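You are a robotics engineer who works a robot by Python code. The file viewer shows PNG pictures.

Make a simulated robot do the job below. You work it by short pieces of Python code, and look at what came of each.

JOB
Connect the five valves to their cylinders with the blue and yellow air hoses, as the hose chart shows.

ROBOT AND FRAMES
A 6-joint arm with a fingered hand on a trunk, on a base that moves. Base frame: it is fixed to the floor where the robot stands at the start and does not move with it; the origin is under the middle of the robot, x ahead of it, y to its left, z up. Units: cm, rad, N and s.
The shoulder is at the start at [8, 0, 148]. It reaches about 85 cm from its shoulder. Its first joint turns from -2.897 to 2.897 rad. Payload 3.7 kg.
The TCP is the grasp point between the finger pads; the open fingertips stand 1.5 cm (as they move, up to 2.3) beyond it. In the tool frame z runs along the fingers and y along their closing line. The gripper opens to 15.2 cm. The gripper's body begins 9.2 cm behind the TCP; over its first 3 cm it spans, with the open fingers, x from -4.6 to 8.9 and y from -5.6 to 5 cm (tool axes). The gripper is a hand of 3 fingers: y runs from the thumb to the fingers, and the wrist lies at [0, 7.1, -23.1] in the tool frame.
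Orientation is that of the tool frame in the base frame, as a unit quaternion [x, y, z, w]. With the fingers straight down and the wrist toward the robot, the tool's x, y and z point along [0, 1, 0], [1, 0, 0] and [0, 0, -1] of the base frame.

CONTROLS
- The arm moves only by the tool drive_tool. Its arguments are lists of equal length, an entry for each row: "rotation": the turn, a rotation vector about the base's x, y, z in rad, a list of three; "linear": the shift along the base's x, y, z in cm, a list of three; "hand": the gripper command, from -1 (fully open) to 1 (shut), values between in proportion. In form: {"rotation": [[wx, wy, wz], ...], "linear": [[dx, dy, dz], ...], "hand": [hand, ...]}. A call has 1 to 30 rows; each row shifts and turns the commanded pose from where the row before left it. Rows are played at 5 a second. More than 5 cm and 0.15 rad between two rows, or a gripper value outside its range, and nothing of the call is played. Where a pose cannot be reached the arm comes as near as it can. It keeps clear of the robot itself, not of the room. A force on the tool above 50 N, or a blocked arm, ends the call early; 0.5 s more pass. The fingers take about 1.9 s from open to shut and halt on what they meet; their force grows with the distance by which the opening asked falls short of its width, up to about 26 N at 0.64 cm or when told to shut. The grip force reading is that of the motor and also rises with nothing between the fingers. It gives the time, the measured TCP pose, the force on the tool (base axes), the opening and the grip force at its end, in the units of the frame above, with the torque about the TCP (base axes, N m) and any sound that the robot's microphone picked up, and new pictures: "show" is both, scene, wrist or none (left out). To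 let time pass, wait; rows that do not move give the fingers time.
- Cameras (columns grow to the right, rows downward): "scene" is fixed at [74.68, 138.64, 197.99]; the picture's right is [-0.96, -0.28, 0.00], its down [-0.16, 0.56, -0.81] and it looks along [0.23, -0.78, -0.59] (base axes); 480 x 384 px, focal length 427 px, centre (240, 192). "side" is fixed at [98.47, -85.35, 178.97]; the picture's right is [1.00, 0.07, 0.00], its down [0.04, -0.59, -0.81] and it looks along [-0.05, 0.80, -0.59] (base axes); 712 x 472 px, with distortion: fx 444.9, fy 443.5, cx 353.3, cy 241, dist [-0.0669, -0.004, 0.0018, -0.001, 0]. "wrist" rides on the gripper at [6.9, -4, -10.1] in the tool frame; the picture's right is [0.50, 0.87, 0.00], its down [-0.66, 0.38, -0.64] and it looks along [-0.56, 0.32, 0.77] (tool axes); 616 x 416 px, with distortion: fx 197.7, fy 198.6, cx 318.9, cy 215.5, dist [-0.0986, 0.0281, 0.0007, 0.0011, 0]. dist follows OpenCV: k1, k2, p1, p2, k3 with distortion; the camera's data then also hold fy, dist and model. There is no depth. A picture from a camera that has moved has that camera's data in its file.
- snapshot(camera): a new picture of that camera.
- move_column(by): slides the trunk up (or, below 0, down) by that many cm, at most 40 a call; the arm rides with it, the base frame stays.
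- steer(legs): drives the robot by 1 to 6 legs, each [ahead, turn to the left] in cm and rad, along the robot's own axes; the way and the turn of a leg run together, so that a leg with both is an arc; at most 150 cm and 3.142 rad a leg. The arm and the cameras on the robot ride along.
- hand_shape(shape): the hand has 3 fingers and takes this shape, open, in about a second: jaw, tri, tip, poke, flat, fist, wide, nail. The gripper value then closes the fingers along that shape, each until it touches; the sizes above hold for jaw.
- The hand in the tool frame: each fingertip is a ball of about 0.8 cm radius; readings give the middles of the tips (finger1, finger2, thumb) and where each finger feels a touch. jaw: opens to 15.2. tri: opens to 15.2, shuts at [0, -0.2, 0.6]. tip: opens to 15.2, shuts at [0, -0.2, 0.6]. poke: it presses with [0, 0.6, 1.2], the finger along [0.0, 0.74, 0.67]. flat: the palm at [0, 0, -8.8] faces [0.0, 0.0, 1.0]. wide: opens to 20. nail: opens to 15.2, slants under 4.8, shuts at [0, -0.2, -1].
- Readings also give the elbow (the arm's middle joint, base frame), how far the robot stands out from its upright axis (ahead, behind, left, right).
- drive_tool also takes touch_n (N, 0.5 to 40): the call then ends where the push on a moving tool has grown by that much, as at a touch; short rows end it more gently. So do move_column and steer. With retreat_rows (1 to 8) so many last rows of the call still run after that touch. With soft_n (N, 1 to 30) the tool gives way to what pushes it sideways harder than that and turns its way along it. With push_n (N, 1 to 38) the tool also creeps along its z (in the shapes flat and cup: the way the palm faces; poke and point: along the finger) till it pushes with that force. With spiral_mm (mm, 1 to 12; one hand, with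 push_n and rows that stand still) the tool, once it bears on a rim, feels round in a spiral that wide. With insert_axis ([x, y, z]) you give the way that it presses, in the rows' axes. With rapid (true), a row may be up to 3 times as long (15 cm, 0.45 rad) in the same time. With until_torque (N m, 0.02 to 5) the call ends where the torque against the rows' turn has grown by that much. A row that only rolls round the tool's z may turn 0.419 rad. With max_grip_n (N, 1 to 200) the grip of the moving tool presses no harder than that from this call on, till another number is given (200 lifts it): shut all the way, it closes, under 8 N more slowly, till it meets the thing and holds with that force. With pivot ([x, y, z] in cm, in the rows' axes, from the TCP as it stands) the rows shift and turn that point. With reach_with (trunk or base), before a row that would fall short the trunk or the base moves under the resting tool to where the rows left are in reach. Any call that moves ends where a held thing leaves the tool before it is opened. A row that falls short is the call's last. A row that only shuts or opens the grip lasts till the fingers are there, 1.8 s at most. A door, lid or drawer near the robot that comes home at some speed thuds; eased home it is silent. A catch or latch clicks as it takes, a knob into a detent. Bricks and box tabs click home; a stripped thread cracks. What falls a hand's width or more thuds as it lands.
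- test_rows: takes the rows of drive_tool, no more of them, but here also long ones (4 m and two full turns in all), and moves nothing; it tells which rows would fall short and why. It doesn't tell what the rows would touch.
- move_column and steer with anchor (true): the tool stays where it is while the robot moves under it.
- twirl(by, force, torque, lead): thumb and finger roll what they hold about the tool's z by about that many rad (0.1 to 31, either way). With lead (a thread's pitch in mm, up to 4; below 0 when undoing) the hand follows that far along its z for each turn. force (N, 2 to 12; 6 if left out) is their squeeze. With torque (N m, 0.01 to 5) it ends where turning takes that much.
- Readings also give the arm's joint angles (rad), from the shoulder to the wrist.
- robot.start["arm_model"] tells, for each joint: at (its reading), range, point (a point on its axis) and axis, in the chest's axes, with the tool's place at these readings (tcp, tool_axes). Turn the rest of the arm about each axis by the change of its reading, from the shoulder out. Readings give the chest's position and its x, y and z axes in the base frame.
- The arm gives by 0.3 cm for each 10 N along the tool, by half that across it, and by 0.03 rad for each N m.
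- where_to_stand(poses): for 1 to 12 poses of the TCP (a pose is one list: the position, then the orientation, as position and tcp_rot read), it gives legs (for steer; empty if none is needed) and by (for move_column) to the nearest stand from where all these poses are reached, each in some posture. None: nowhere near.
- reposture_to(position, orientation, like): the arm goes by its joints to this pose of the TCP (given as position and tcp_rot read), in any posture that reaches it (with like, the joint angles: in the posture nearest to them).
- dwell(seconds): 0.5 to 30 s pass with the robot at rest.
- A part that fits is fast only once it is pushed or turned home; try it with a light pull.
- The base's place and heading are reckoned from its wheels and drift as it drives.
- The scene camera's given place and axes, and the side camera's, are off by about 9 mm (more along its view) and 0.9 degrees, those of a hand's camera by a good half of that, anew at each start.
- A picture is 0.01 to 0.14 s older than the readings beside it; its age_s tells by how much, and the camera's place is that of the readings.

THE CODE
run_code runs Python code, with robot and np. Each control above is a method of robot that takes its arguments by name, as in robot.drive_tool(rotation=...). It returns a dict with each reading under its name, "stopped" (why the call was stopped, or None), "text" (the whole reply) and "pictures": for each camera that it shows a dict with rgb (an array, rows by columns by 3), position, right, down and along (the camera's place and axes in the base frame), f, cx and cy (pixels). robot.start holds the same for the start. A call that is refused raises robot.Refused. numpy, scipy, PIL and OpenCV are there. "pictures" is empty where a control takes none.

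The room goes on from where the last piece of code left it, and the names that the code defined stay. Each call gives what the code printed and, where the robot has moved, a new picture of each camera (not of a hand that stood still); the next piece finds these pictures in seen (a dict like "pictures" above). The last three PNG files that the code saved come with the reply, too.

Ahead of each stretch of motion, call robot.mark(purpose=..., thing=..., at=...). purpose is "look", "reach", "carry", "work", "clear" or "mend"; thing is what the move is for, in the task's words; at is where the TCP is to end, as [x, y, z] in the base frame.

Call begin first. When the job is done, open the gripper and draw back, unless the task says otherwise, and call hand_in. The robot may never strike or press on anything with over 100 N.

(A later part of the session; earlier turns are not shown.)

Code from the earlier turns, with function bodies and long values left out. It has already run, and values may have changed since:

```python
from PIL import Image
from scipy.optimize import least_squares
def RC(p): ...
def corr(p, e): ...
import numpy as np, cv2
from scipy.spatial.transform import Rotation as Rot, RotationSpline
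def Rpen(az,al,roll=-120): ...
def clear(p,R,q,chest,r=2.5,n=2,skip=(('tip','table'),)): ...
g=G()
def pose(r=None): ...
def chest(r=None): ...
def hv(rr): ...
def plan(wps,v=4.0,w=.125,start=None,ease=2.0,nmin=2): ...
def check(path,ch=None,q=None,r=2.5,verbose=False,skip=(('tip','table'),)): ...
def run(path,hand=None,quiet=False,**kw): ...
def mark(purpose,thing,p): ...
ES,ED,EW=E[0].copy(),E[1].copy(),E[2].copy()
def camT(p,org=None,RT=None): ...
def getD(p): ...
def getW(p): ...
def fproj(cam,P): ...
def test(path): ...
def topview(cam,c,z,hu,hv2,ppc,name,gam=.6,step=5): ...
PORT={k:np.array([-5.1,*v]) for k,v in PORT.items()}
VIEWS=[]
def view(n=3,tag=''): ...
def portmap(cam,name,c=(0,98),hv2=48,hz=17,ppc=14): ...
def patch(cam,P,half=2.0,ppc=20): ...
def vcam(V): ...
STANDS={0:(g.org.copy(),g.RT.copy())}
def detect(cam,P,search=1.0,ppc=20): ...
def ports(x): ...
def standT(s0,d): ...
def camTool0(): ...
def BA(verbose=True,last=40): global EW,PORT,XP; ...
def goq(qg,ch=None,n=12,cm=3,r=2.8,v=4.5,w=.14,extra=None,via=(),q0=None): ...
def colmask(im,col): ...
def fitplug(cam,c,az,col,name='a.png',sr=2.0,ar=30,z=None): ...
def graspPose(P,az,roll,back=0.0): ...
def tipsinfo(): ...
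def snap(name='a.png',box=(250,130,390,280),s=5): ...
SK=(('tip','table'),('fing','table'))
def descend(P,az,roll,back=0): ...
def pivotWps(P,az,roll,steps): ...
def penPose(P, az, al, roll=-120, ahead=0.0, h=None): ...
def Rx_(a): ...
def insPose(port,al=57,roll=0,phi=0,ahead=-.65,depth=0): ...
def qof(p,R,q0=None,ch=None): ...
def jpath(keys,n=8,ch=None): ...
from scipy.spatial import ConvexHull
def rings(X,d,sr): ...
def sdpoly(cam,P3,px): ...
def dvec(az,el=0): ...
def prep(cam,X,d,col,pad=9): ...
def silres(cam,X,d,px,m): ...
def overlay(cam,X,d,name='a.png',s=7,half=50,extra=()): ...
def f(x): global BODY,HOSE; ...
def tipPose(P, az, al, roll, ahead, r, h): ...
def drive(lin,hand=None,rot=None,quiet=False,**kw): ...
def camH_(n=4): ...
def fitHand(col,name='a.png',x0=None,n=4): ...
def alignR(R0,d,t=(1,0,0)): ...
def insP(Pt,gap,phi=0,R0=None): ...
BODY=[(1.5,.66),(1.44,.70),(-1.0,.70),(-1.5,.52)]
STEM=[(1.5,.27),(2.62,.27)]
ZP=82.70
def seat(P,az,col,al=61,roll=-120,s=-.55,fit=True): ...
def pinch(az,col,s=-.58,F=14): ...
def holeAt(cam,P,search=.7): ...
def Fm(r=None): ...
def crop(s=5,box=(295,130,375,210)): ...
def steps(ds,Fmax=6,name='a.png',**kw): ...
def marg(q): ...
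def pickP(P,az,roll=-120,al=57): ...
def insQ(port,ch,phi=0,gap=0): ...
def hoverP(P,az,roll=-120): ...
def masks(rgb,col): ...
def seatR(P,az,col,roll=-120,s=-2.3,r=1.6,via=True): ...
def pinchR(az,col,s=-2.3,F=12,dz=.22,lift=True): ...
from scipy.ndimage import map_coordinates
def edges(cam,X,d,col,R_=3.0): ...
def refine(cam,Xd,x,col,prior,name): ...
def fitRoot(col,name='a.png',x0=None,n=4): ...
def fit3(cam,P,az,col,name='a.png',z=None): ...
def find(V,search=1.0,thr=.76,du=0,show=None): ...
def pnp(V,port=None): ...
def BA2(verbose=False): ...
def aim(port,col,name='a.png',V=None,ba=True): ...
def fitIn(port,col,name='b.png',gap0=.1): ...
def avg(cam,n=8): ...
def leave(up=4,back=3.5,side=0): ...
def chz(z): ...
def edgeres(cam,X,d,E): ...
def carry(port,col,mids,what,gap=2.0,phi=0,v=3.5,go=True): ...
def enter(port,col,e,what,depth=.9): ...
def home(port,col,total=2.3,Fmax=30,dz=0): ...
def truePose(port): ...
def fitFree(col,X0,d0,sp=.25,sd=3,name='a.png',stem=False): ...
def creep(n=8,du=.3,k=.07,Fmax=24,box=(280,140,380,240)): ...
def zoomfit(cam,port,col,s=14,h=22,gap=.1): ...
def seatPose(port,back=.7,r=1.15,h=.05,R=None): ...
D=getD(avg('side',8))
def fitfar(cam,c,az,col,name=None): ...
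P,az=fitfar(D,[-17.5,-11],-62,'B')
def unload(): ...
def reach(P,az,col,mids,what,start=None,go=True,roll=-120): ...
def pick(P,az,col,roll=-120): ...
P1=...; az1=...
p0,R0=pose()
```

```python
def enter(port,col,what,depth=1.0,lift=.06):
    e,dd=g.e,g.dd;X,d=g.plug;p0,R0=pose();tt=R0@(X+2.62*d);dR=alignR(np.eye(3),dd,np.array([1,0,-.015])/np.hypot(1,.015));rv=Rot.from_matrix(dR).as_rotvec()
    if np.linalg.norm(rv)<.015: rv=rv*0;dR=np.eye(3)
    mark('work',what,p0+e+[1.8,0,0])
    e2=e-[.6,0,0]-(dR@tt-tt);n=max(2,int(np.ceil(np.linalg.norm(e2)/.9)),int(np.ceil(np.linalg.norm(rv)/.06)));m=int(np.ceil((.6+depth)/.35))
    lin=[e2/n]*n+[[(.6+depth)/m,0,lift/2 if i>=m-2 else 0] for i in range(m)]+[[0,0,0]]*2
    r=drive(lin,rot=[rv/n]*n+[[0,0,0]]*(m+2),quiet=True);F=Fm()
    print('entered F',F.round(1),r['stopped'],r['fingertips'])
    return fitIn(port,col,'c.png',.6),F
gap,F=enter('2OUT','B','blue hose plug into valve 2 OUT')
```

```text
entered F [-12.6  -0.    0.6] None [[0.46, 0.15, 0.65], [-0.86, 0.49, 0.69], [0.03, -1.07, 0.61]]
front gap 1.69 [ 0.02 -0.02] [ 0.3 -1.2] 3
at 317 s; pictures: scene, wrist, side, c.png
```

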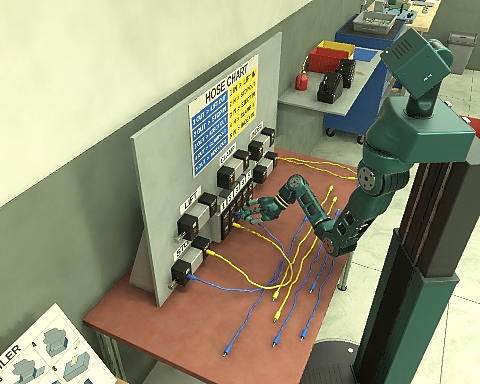

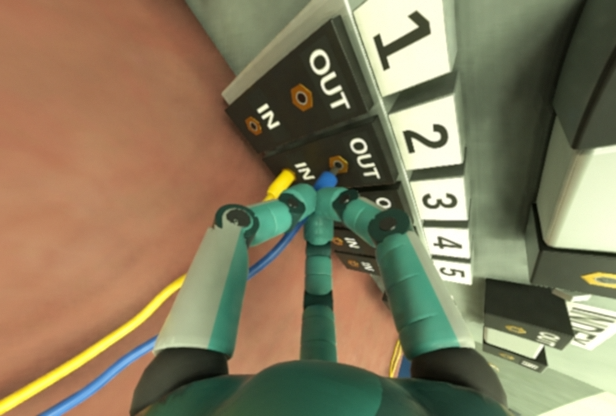

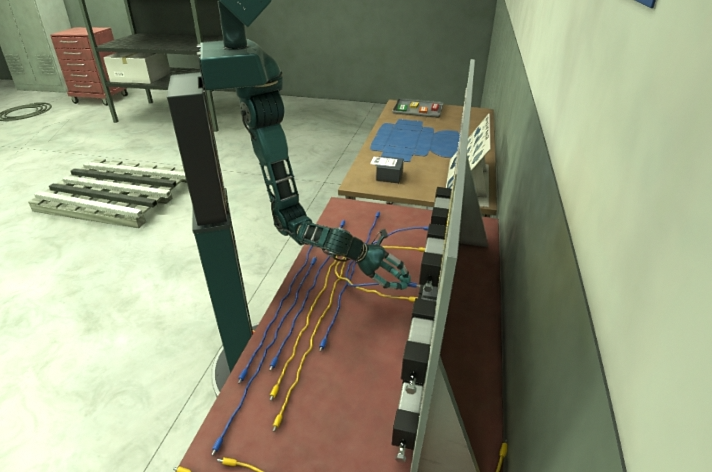

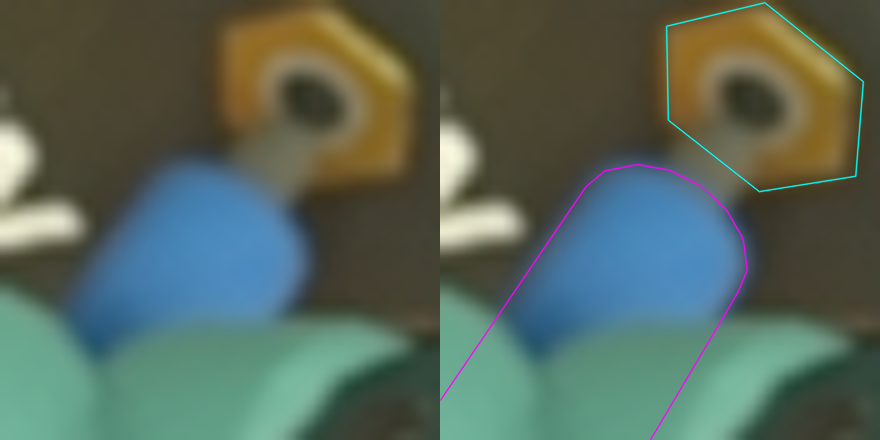

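```python
def missFit(port,col,name='a.png'):
    view(4,'miss');V=VIEWS.pop();find(V,.7,.76);e,r=pnp(V,port);cam=camT(corr(V['W'],EW+e),*STANDS[V['stand']]);ct=corr(camTool0(),EW);Rc=RC(cam).T@RC(ct);pc=cam['position']-Rc@ct['position']
    t=pc+np.array(g.r['fingertips'])@Rc.T;mid=(t[1]+t[2])/2;H=PORT[port]
    def Xd(x):
        d=dvec(x[2]*30,x[3]*30);return H+[0,x[0],x[1]]-2.62*d,d
    def prior(x):
        X,d=Xd(x);rr=X-1.5*d-mid;return np.r_[rr[1]/.12,(rr[2]+.25)/.2]
    x=np.array([.25,.35,0,0]);px,m=prep(cam,*Xd(x),col,9);x=least_squares(lambda x:np.r_[silres(cam,*Xd(x),px,m)*.5,prior(x)],x,loss='soft_l1',f_scale=.5).x
    for R_ in (3,2):
        E=edges(cam,*Xd(x),col,R_);E['s']=np.zeros((0,2));x=least_squares(lambda x:np.r_[edgeres(cam,*Xd(x),E),prior(x)],x,loss='soft_l1').x
    X,d=Xd(x);overlay(cam,X,d,name,s=8,half=45);print(list(V['obs']),e[3:].round(2),'miss v,z',x[:2].round(2),'yaw,pitch',(x[2:]*30).round(1),'rear-pinch',(X-1.5*d-mid).round(2),'pinch-port',(mid-H).round(2));return x[:2],X,d
ms,Xw,dw=missFit('2OUT','B')
def sideShow(X,d,name='b.png'):
    D=getD(avg('side',12));c=fproj(D,X).astype(int);x0,y0=c-18
    raw=cv2.resize(D['rgb'][y0:y0+36,x0:x0+36],None,fx=16,fy=16,interpolation=cv2.INTER_CUBIC);im=raw.copy()
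    for part in (BODY,STEM):
        uv=fproj(D,rings(X,d,part));h=(uv[ConvexHull(uv).vertices]-[x0,y0]+.5)*16-.5;cv2.polylines(im,[np.round(h*8).astype(np.int32)],True,(255,0,255),1,cv2.LINE_AA,3)
    Image.fromarray(np.hstack([raw,im])).save(name)
sideShow(Xw,dw)
```

```text
['1IN', '1OUT', '4IN'] [0.06 0.   0.1 ] miss v,z [-0.53 -0.85] yaw,pitch [-6.1 -8.9] rear-pinch [ 0.74 -0.08 -0.24] pinch-port [-4.79 -0.02  0.04]
at 317 s; pictures: a.png, b.png
```

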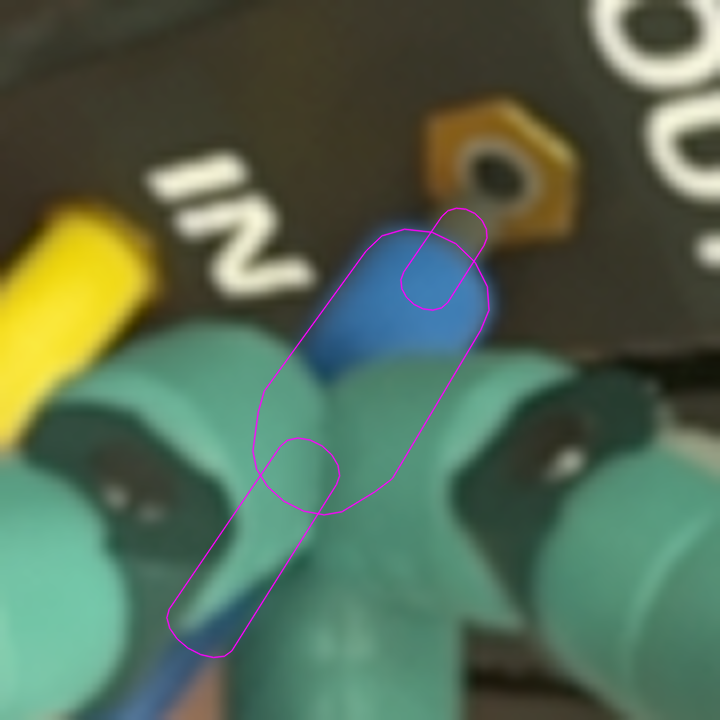

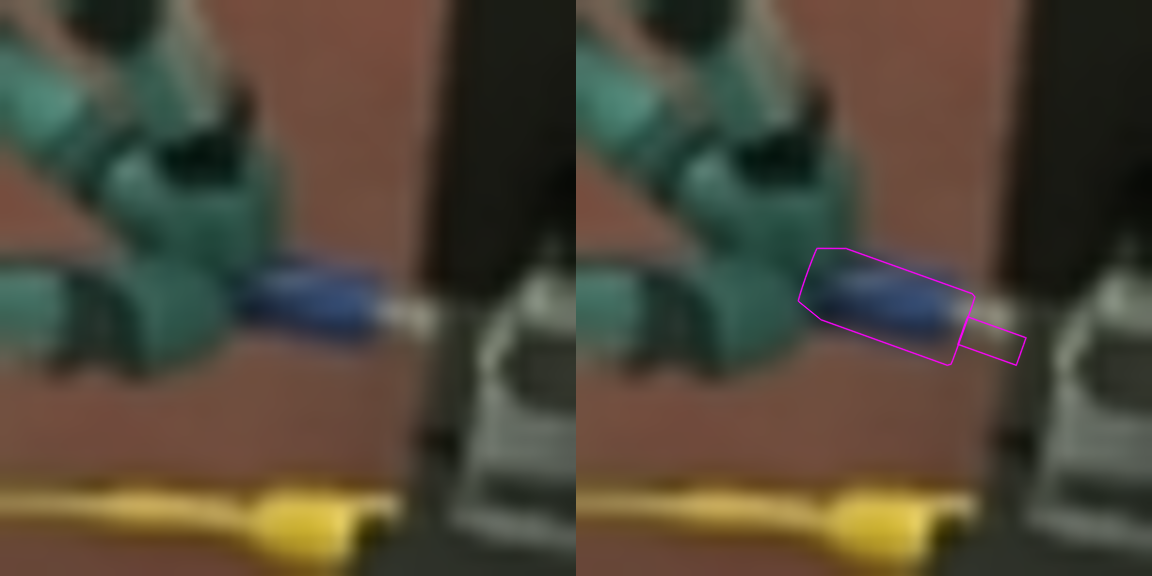

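```python
mark('mend','blue hose plug, missed valve 2 OUT',pose()[0]-[.8,0,0])
r=drive([[-.8,0,0],[-.8,0,0],[0,0,0],[0,0,0]],quiet=True);print(pose()[0],Fm(),r['fingertips'])
def sideProf(D,X,d,col,ss=(-.8,1.1),stem=False):
    # offset (cm, across the axis, up-left positive) of the plug as the side camera sees it
    vw=X-D['position'];vw/=np.linalg.norm(vw);n=np.cross(d,vw);n/=np.linalg.norm(n);n*=np.sign(n[2])
    w=1.0 if stem else 1.6;o=0
    for it in range(3):
        s=np.linspace(*ss,9);t=np.linspace(-w,w,41)+o;uv=fproj(D,X+s[:,None,None]*d+t[None,:,None]*n)
        I=np.stack([map_coordinates(D['rgb'][...,c].astype(float),[uv[...,1],uv[...,0]],order=3) for c in range(3)],-1).mean(0)
        y=I[:,1]+I[:,2] if stem else ((I[:,1]-I[:,2])-.5*(I[:,0]-I[:,1]) if col=='Y' else I[:,2]-I[:,0])
        y=y-np.linspace(y[:3].mean(),y[-3:].mean(),len(y));ww=np.clip(y-.3*y.max(),0,.4*y.max());o=(ww@t)/ww.sum()
    return o,n,y.max()
D=getD(avg('side',16))
for k,c_ in(('2IN','Y'),('STOP OUT','Y'),('STOP IN','B')):
    print(k,sideProf(D,PORT[k]-[1.6,0,0],np.array([1.,0,0]),c_,(-1,-.1)))
g.e,g.dd=aim('2OUT','B',ba=False);X,d_=g.plug
tip=PORT['2OUT']-g.e;Xw=tip-2.62*g.dd
print('body',sideProf(D,Xw,g.dd,'B',(-.3,1.1)),'stem',sideProf(D,Xw,g.dd,'B',(1.75,2.35),True));sideShow(Xw,g.dd)
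```

```text
[-11.04   5.56  93.4 ] [-0.61  0.47  0.39] [[0.46, 0.15, 0.65], [-0.86, 0.49, 0.69], [0.01, -0.93, 0.67]]
2IN (np.float64(0.03736467440210111), array([-0.  ,  0.68,  0.73]), np.float64(109.12543741083489))
STOP OUT (np.float64(0.23856337118090173), array([-0. ,  0.6,  0.8]), np.float64(102.09527832114131))
STOP IN (np.float64(0.2339709659659218), array([-0.  ,  0.56,  0.83]), np.float64(119.88467102448382))
root: ahead 0.57 lat -0.02 up -0.26 yaw -1.6 pitch -3.1 rms 0.12 [35, 15, 0] tip [1.36 0.96 4.87]
['1IN', '1OUT', '2OUT', '4IN', '5IN'] [0.1 0.2 0.1 1.2 0.2] shift [-0.01  0.03 -0.02] tip [-6.07  5.5  92.29] dir [ 1.   -0.02 -0.02] to hole [0.97 0.17 0.09]
body (np.float64(-0.15771319758645577), array([0.03, 0.66, 0.75]), np.float64(111.04197701735868)) stem (np.float64(-0.1035661241003062), array([0.03, 0.66, 0.75]), np.float64(118.0111101842163))
at 318 s; pictures: scene, wrist, side, a.png, b.png
```

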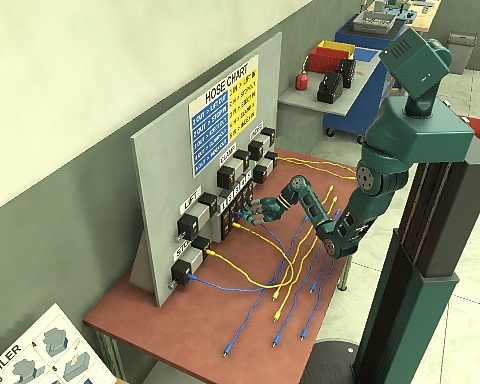

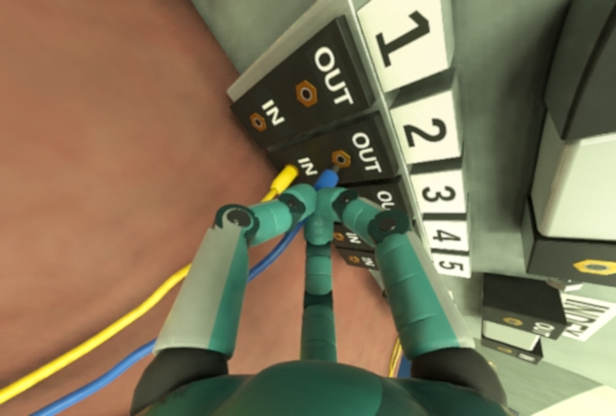

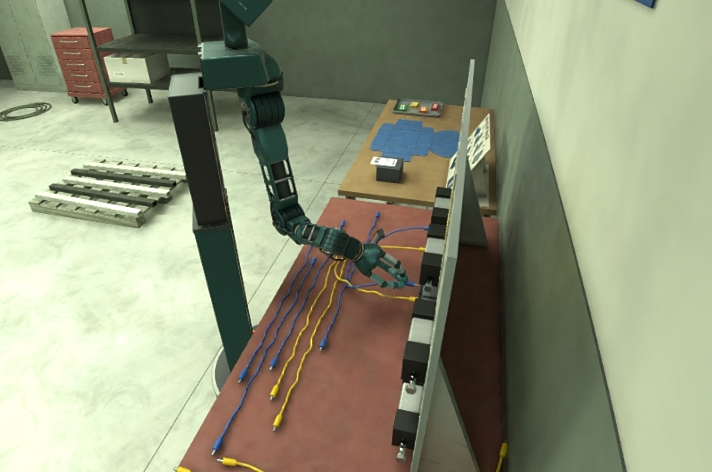

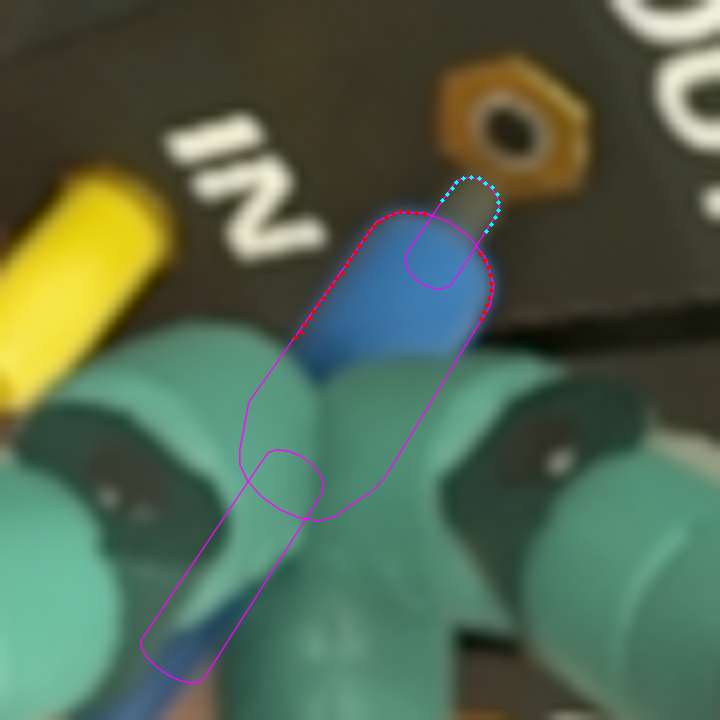

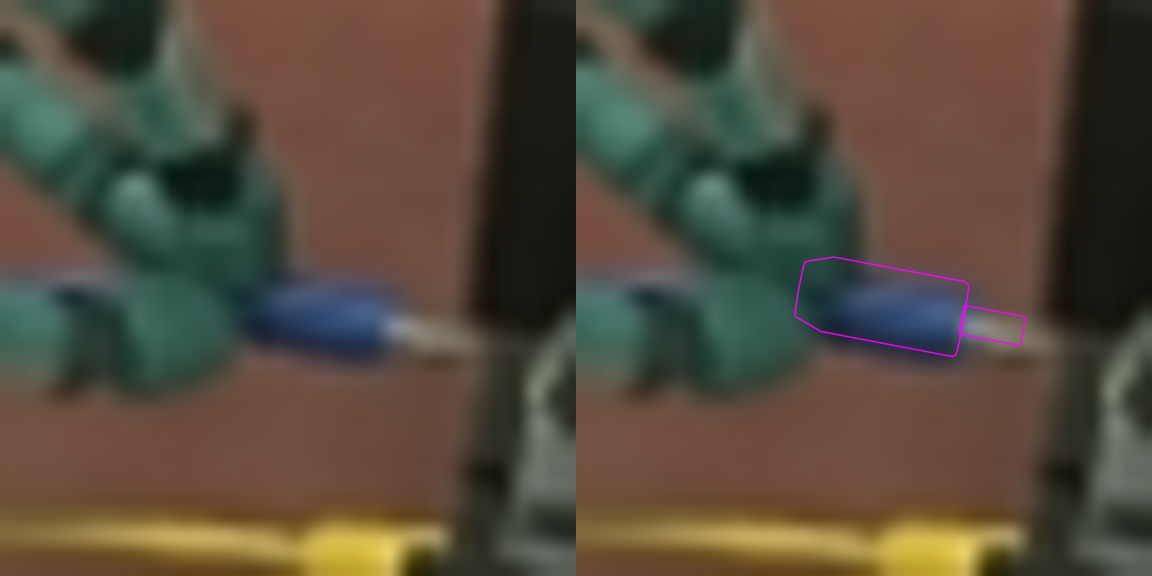

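```python
CAL={'2IN':.04,'STOP OUT':.24,'STOP IN':.23}
def calAt(P):
    ks=list(CAL);Q=np.array([PORT[k][1:] for k in ks]);y=np.array([CAL[k] for k in ks]);k_=lambda A,B:.2**2*np.exp(-((A[:,None]-B[None])**2).sum(2)/2/30**2)
    return .1+(k_(P[None,1:],Q)@np.linalg.solve(k_(Q,Q)+.06**2*np.eye(len(ks)),y-.1))[0]
def aim2(port,col,ba=True,use=.85):
    e,dd=aim(port,col,ba=ba);tip=PORT[port]-e;Xw=tip-2.62*dd;D=getD(avg('side',14));c0=calAt(PORT[port])
    ob,n,sb=sideProf(D,Xw,dd,col,(.0,1.1));os_,_,ss=sideProf(D,Xw,dd,col,(1.8,2.3),True);sideShow(Xw,dd)
    good=sb>45 and abs(ob-c0)<.7;o=(ob-c0)*1.15
    if good and ss>35 and abs(os_-ob)<.25:o=.6*o+.4*(os_-c0)
    print('side: body %.2f (%d) stem %.2f (%d) cal %.2f -> %.2f'%(ob,sb,os_,ss,c0,o),good)
    if good:
        ry=tip-g.cam['position'];ry/=np.linalg.norm(ry);sh=ry*use*o/(ry@n);e=e-sh;dd=dd+.6*np.r_[0,sh[1:]]/4.3;dd/=np.linalg.norm(dd)
    g.e,g.dd,g.sidegood=e,dd,good;print('=> e',e,'dir',dd);return e,dd
def calib(port,col,gap):
    D=getD(avg('side',14));o,n,s=sideProf(D,PORT[port]-[1.5+gap,0,0],np.array([1.,0,0]),col,(-.4,.6));print('side offset in hole %.2f (%d), predicted %.2f'%(o,s,calAt(PORT[port])));return o,s
aim2('2OUT','B',ba=False)
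gap,F=enter('2OUT','B','blue hose plug into valve 2 OUT',depth=.85);calib('2OUT','B',gap)
```

```text
root: ahead 0.55 lat -0.02 up -0.26 yaw -1.3 pitch -3.1 rms 0.13 [35, 15, 0] tip [1.37 0.95 4.85]
['1IN', '1OUT', '2OUT', '4IN', '5IN'] [0.1 0.2 0.1 1.1 0.2] shift [-0.01  0.03 -0.02] tip [-6.08  5.51 92.3 ] dir [ 1.   -0.01 -0.02] to hole [0.98 0.16 0.08]
side: body -0.16 (114) stem -0.11 (118) cal 0.08 -> -0.24 True
=> e [0.77 0.28 0.25] dir [ 1.   -0.03 -0.05]
entered F [-5.2  0.3  0.4] None [[0.46, 0.15, 0.65], [-0.86, 0.49, 0.69], [0.01, -0.93, 0.67]]
front gap 0.71 [-0.02  0.01] [-0.7  0.1] 2
side offset in hole -0.02 (98), predicted 0.08
at 320 s; pictures: scene, wrist, side, a.png, b.png, c.png
```

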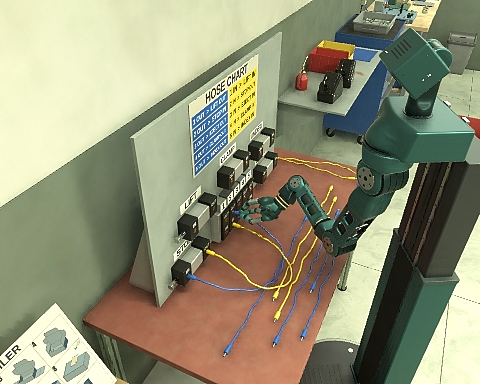

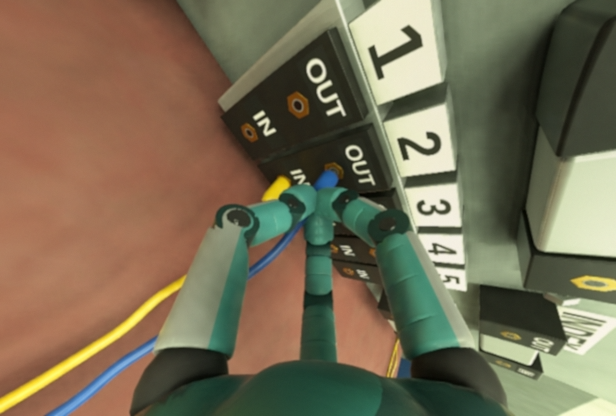

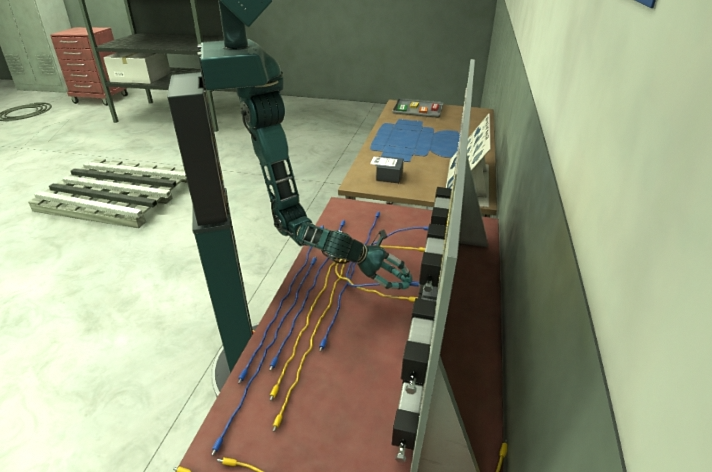

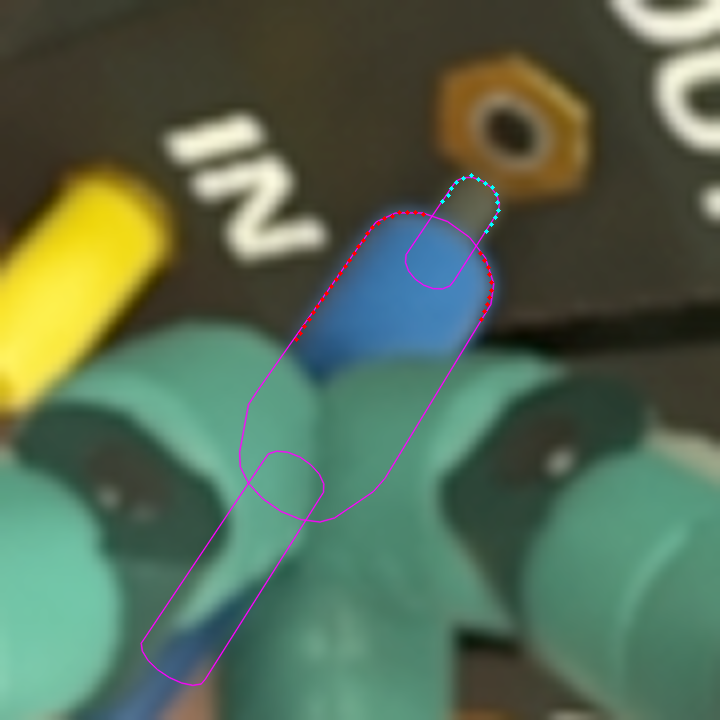

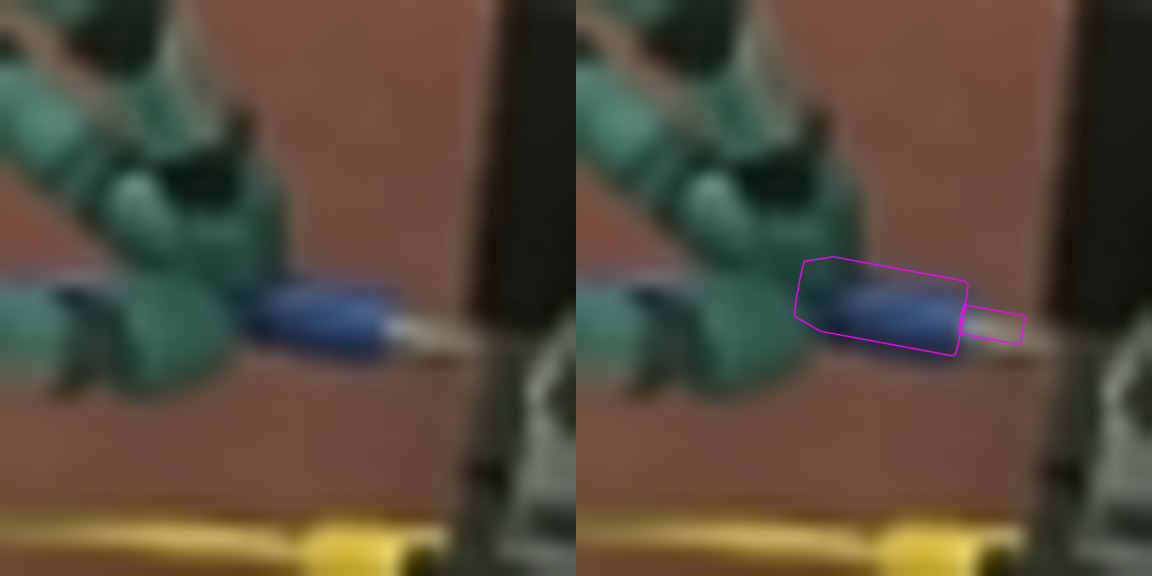

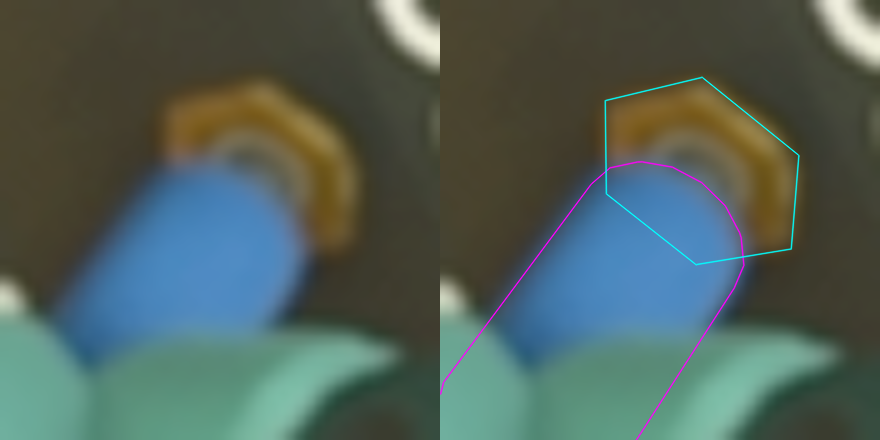

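```python
def press(port,col,first=1.0,dz=-.2,n=6):
    r=drive([[0,0,dz],[.1,0,0]]+[[first/3,0,0]]*3+[[0,0,0]]*2,hand=hv(1.15),max_grip_n=10,quiet=True);F=Fm();heard=r.get('heard')
    print(pose()[0],F.round(1),r['finger_force'],r['fingertips'],[a is not None for a in r.get('touch') or []],heard,r['stopped'])
    if not heard and not r['stopped'] and -F[0]>3: heard=creep(n,du=.4,Fmax=19)
    gap=fitIn(port,col)
    if heard and 'snap' in str(heard):
        g.filled.add(port);o,s=calib(port,col,.1)
        if s>45 and abs(o-calAt(PORT[port]))<.35: CAL[port]=o
        print('LATCHED',port,sorted(g.filled))
    return heard
press('2OUT','B')
```

```text
[-8.51  5.76 93.37] [-6.7  0.3  1.6] 4.8 [[0.41, 0.21, 0.31], [-1.1, 0.7, 0.55], [0.04, -1.32, 0.59]] [True, True, True] None None
[-8.57  5.67 93.49] [-11.5  -0.4   0.5] 5.0 [[0.28, 0.19, 0.3], [-1.1, 0.7, 0.55], [0.04, -1.32, 0.59]] [True, True, True] None None
[-7.79  5.8  93.69] [-8.5  0.9  3. ] 10.2 [[0.16, 0.16, 0.27], [-1.14, 0.62, 0.5], [0.04, -1.32, 0.59]] [False, True, True] None None
[-7.77  5.8  93.73] [-8.4  0.7  1.5] 10.2 [[0.09, 0.15, 0.04], [-1.14, 0.62, 0.5], [0.01, -1.3, 0.53]] [False, True, True] None None
[-7.17  5.72 93.83] [-5.9 -0.8  3.3] 10.2 [[0.09, 0.15, 0.04], [-0.99, 0.67, 0.53], [-0.03, -1.04, 0.51]] [False, True, True] None None
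[-6.83  5.83 94.15] [-3.5 -0.4  2.5] 10.1 [[0.26, 0.23, 0.34], [-0.99, 0.67, 0.53], [0.06, -1.15, 0.41]] [False, False, True] None None
[-6.64  5.64 94.18] [-1.2  0.3  1.5] 0.1 [[0.35, 0.23, 0.46], [-0.87, 0.6, 0.58], [0.0, -1.11, 0.52]] [False, False, True] None None
front gap 0.68 [ 0.03 -0.04] [-1.2  1.9] 4
at 327 s; pictures: scene, wrist, side, a.png, b.png
```

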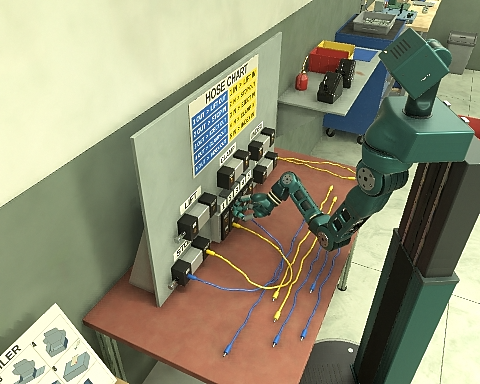

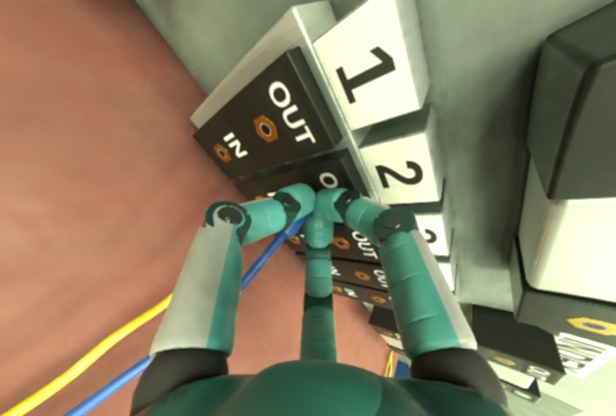

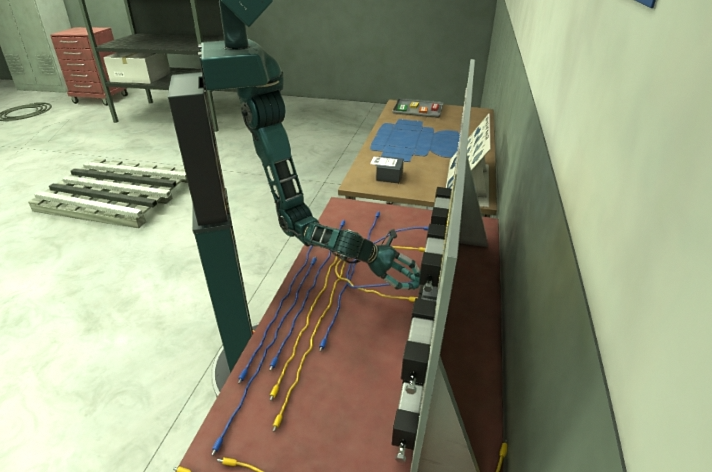

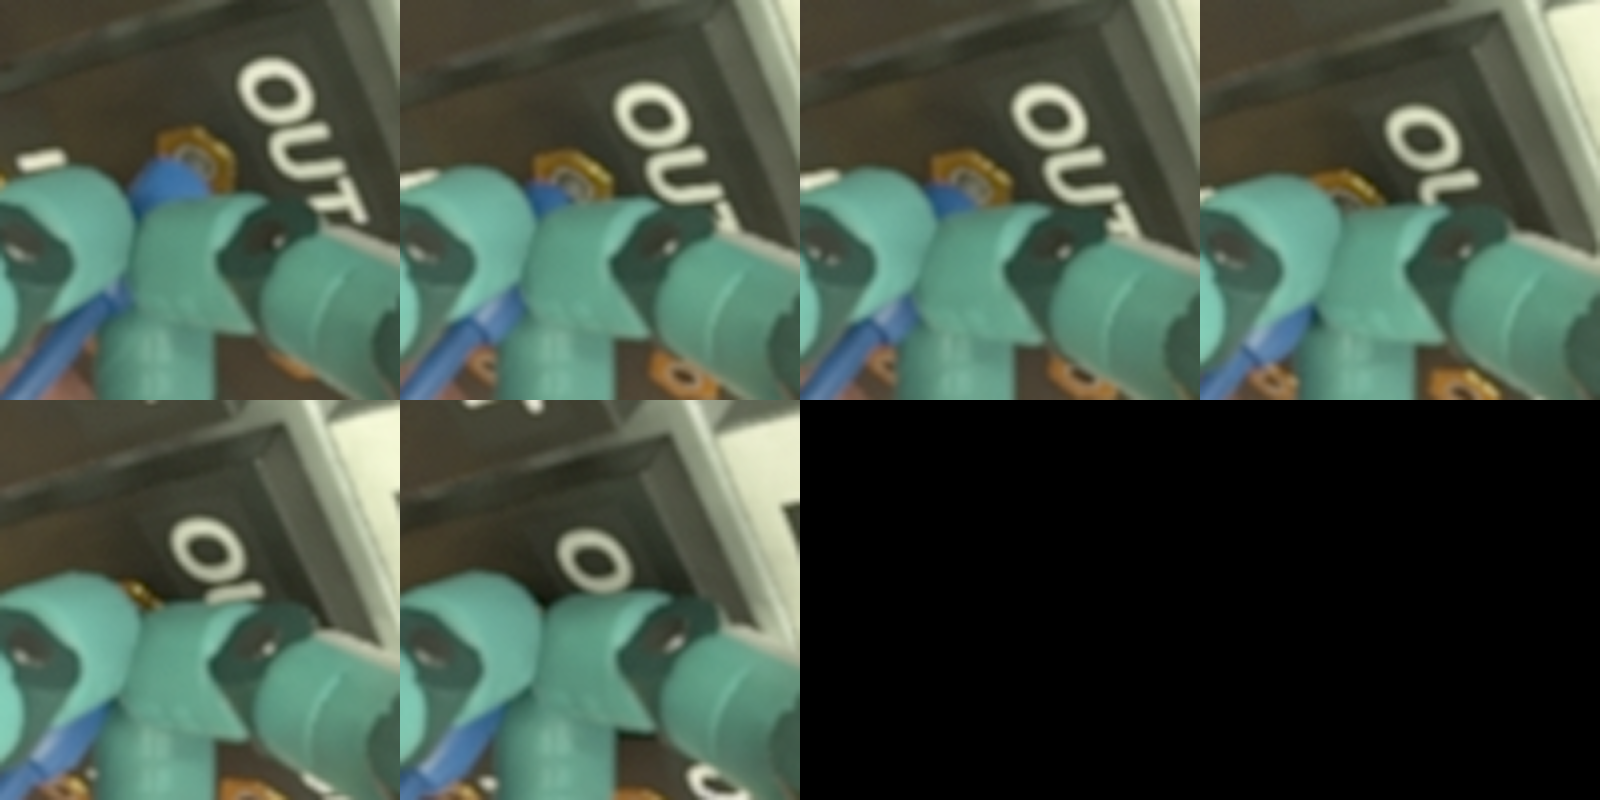

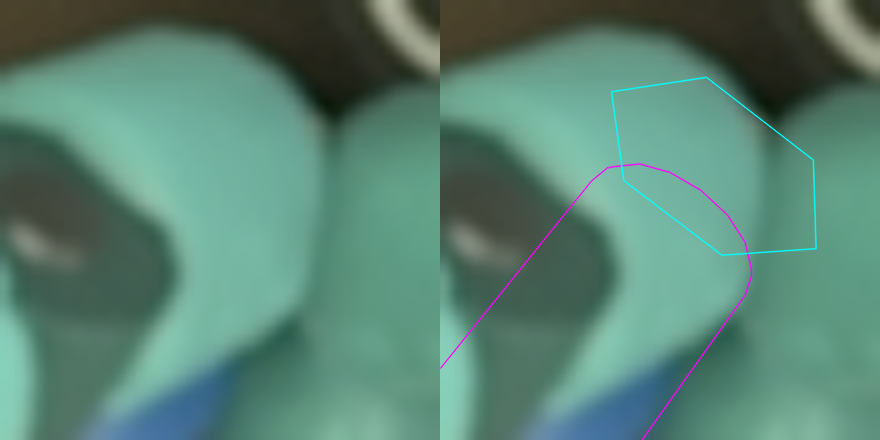

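```python
p0,R0=pose();pc,Rc=truePose('2OUT');print(pc-p0)
ps,Rs=seatPose('2OUT',1.4,h=-.05,R=Rc);dl=ps-pc;print(dl)
mark('mend','blue hose plug, cocked in valve 2 OUT',p0+dl)
r=drive([[-.3,0,.1],[-.5,0,0],(dl+[.8,0,-.1])*[.4,.5,.4],(dl+[.8,0,-.1])*[.4,.5,.4],(dl+[.8,0,-.1])*[.2,0,.2]],hand=[hv(1.4),hv(1.8),hv(1.8),hv(1.8),hv(1.8)]);print(r['fingertips'])
def look(port,col,gap=.7):
    pc,Rc=truePose(port);X,d_=fitFree(col,(PORT[port]+[-1.5-gap,0,0]-pc)@Rc,Rc.T@[1,0,0],sp=.12,sd=4);t=np.array(g.r['fingertips']);rel=(t-(X-1.5*d_))@Rc.T
    Xw=pc+Rc@X;dw=Rc@d_;D=getD(avg('side',14));o=sideProf(D,Xw,dw,col,(-.6,.6));sideShow(Xw,dw,'c.png')
    print('tips rel. rear',rel.round(2).tolist(),'dir',dw,'rear-port',(Xw-1.5*dw-PORT[port]).round(2),'side %.2f (%d) cal %.2f'%(o[0],o[2],calAt(PORT[port])));return rel,Xw,dw
rel,Xw,dw=look('2OUT','B');fitIn('2OUT','B',gap0=.7)
```

```text
[-0.18  0.11 -0.01]
[-3.35 -0.08 -1.09]
t 328.6 stop None p [-9.95  5.73 92.85] F [-1.37 -0.85 -0.3 ] w 2.03 gf 0.1 {"joints allow a turn about the tool's z of": [2.618, -3.142], 'stops so far': 1}
[[1.68, 0.99, 0.64], [-1.61, 0.86, 0.55], [-0.03, -1.91, 0.61]]
free fit [ 0.02  0.02 -0.05] [-0.4  2.7]
tips rel. rear [[0.19, 0.04, 2.04], [-1.26, -1.57, -0.45], [-1.34, 1.62, -0.51]] dir [ 1.   -0.01  0.05] rear-port [-3.67  0.03 -0.12] side -0.07 (90) cal 0.08
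front gap 0.69 [ 0.03 -0.03] [-0.5  2.6] 6
at 329 s; pictures: scene, wrist, side, a.png, c.png, b.png
```

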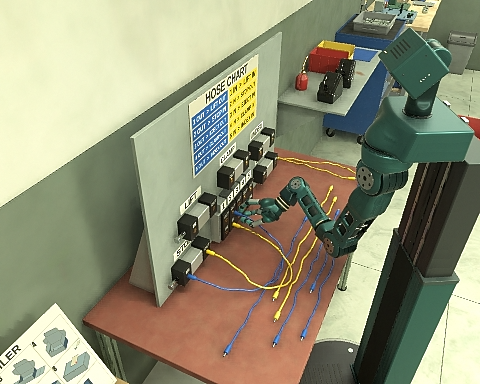

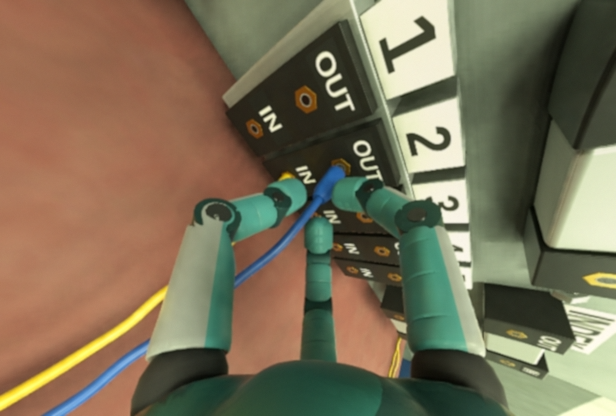

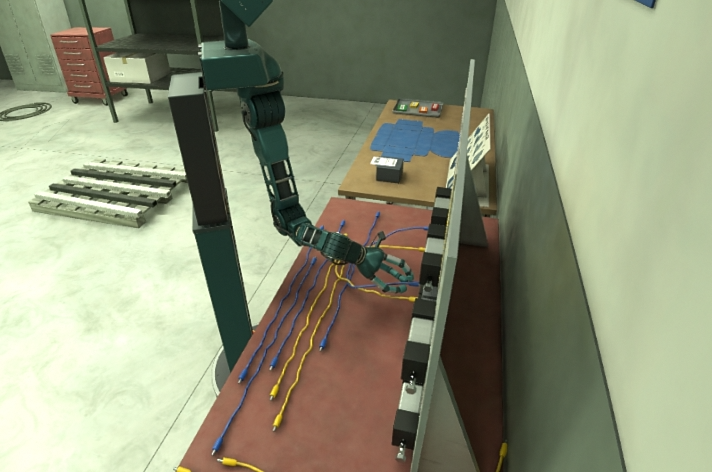

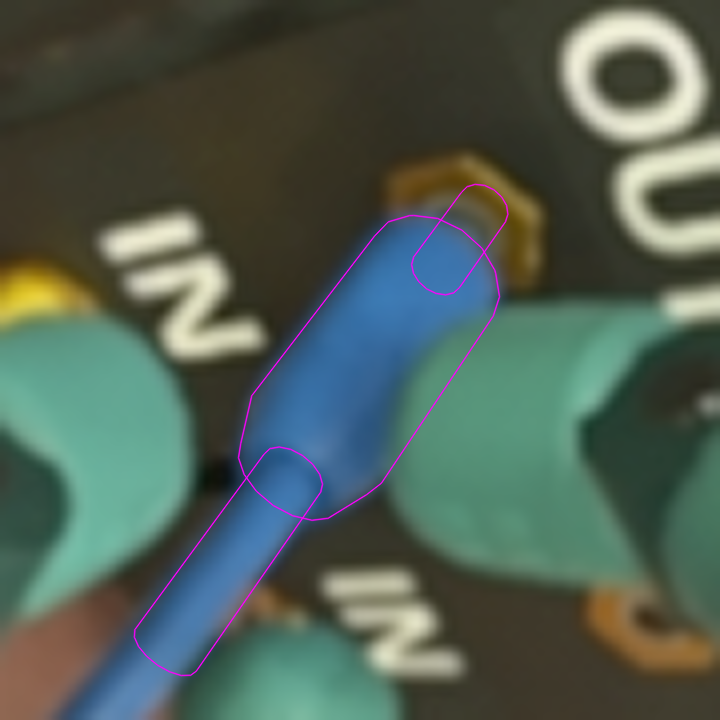

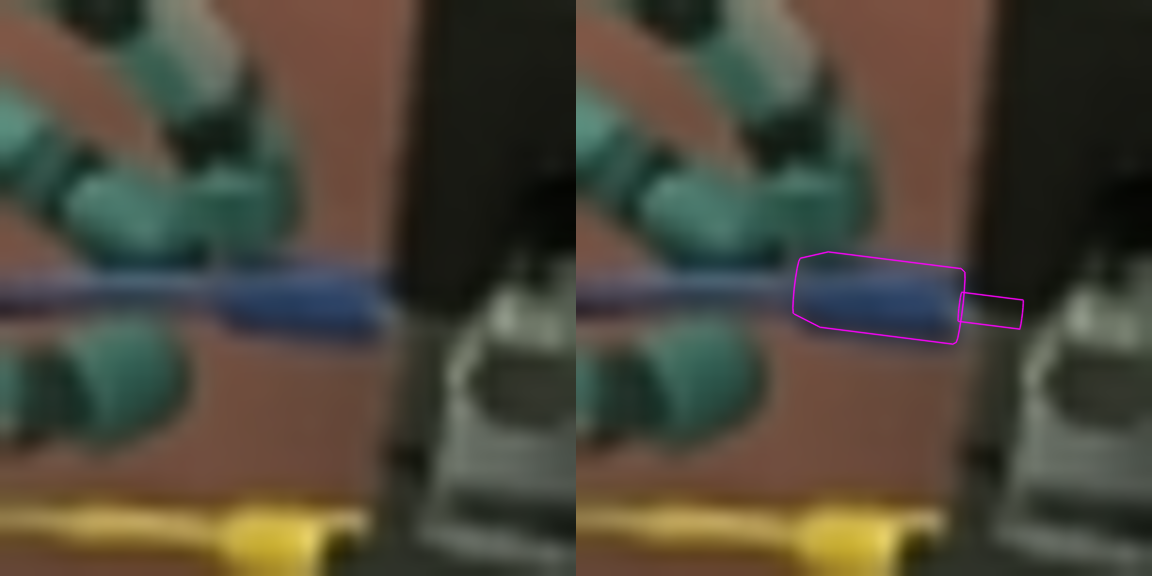

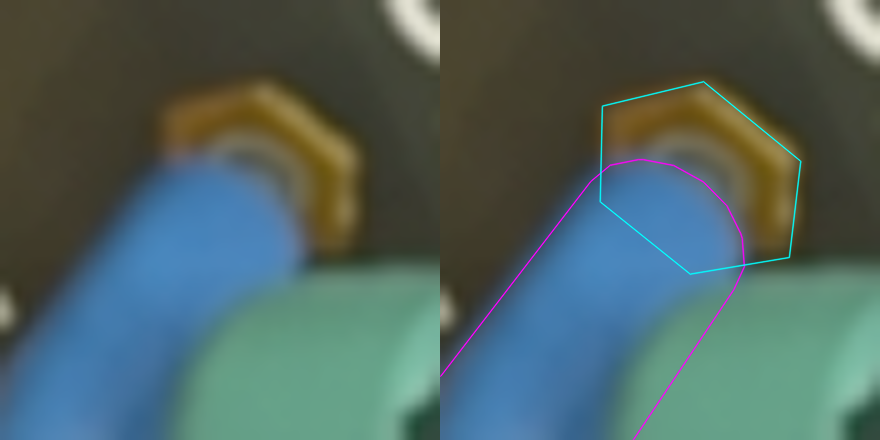

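```python
def creep(n=8,du=.3,k=.05,Fmax=24,box=(280,140,380,240)):
    ims=[];heard=None;u0=pose()[0][0];Fp=0
    for i in range(n):
        F=Fm();side=np.hypot(F[1],F[2])
        r=drive([[du if side<1.8 else du/2,np.clip(k*F[1],-.1,.1),np.clip(k*F[2],-.12,.1)],[0,0,0],[0,0,0]],quiet=True);F=Fm();heard=r.get('heard');Fp=max(Fp,-F[0])
        print(pose()[0],F.round(1),r['finger_force'],r['fingertips'],[a is not None for a in r.get('touch') or []],heard,r['stopped']);ims.append(crop(4,box))
        if r['stopped'] or heard or -F[0]>Fmax or F[2]>2.8 or -F[0]<Fp-3 or pose()[0][0]>-7.95: break
    while len(ims)%4: ims.append(ims[0]*0)
    Image.fromarray(np.vstack([np.hstack(ims[i:i+4]) for i in range(0,len(ims),4)])).save('a.png');return heard
mark('work','blue hose plug into valve 2 OUT',pose()[0]+[1.6,0,.1])
r=drive([[-.15,0,.08],[0,0,0],[0,0,0],[.45,0,0],[.45,0,0],[.35,0,0],[0,0,0],[0,0,0]],hand=hv(1.15),max_grip_n=10);print(r['fingertips'],Fm())
heard=creep(5,du=.35,Fmax=18);fitIn('2OUT','B')
```

```text
t 330.5 stop None p [-9.62  5.59 93.01] F [-10.41   0.31   0.3 ] w 0.88 gf 8.2 {'mean force': [-11.19, 2.05, 0.11], 'touch': [[0.31, 0.22, 0.91], None, None], "joints allow a turn about the tool's z of": [2.618, -3.316], 'stops so far': 1}
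[[0.38, 0.15, 0.27], [-0.84, 0.54, 0.47], [-0.03, -0.96, 0.51]] [-11.38   0.09   0.11]
[-9.07  5.69 93.1 ] [-11.2   0.6   0.4] 7.2 [[0.38, 0.15, 0.27], [-0.84, 0.54, 0.47], [-0.03, -0.96, 0.51]] [True, False, False] snap None
front gap -0.01 [-0.07  0.03] [-0.4  0.1] 3
at 331 s; pictures: scene, wrist, side, a.png, b.png
```

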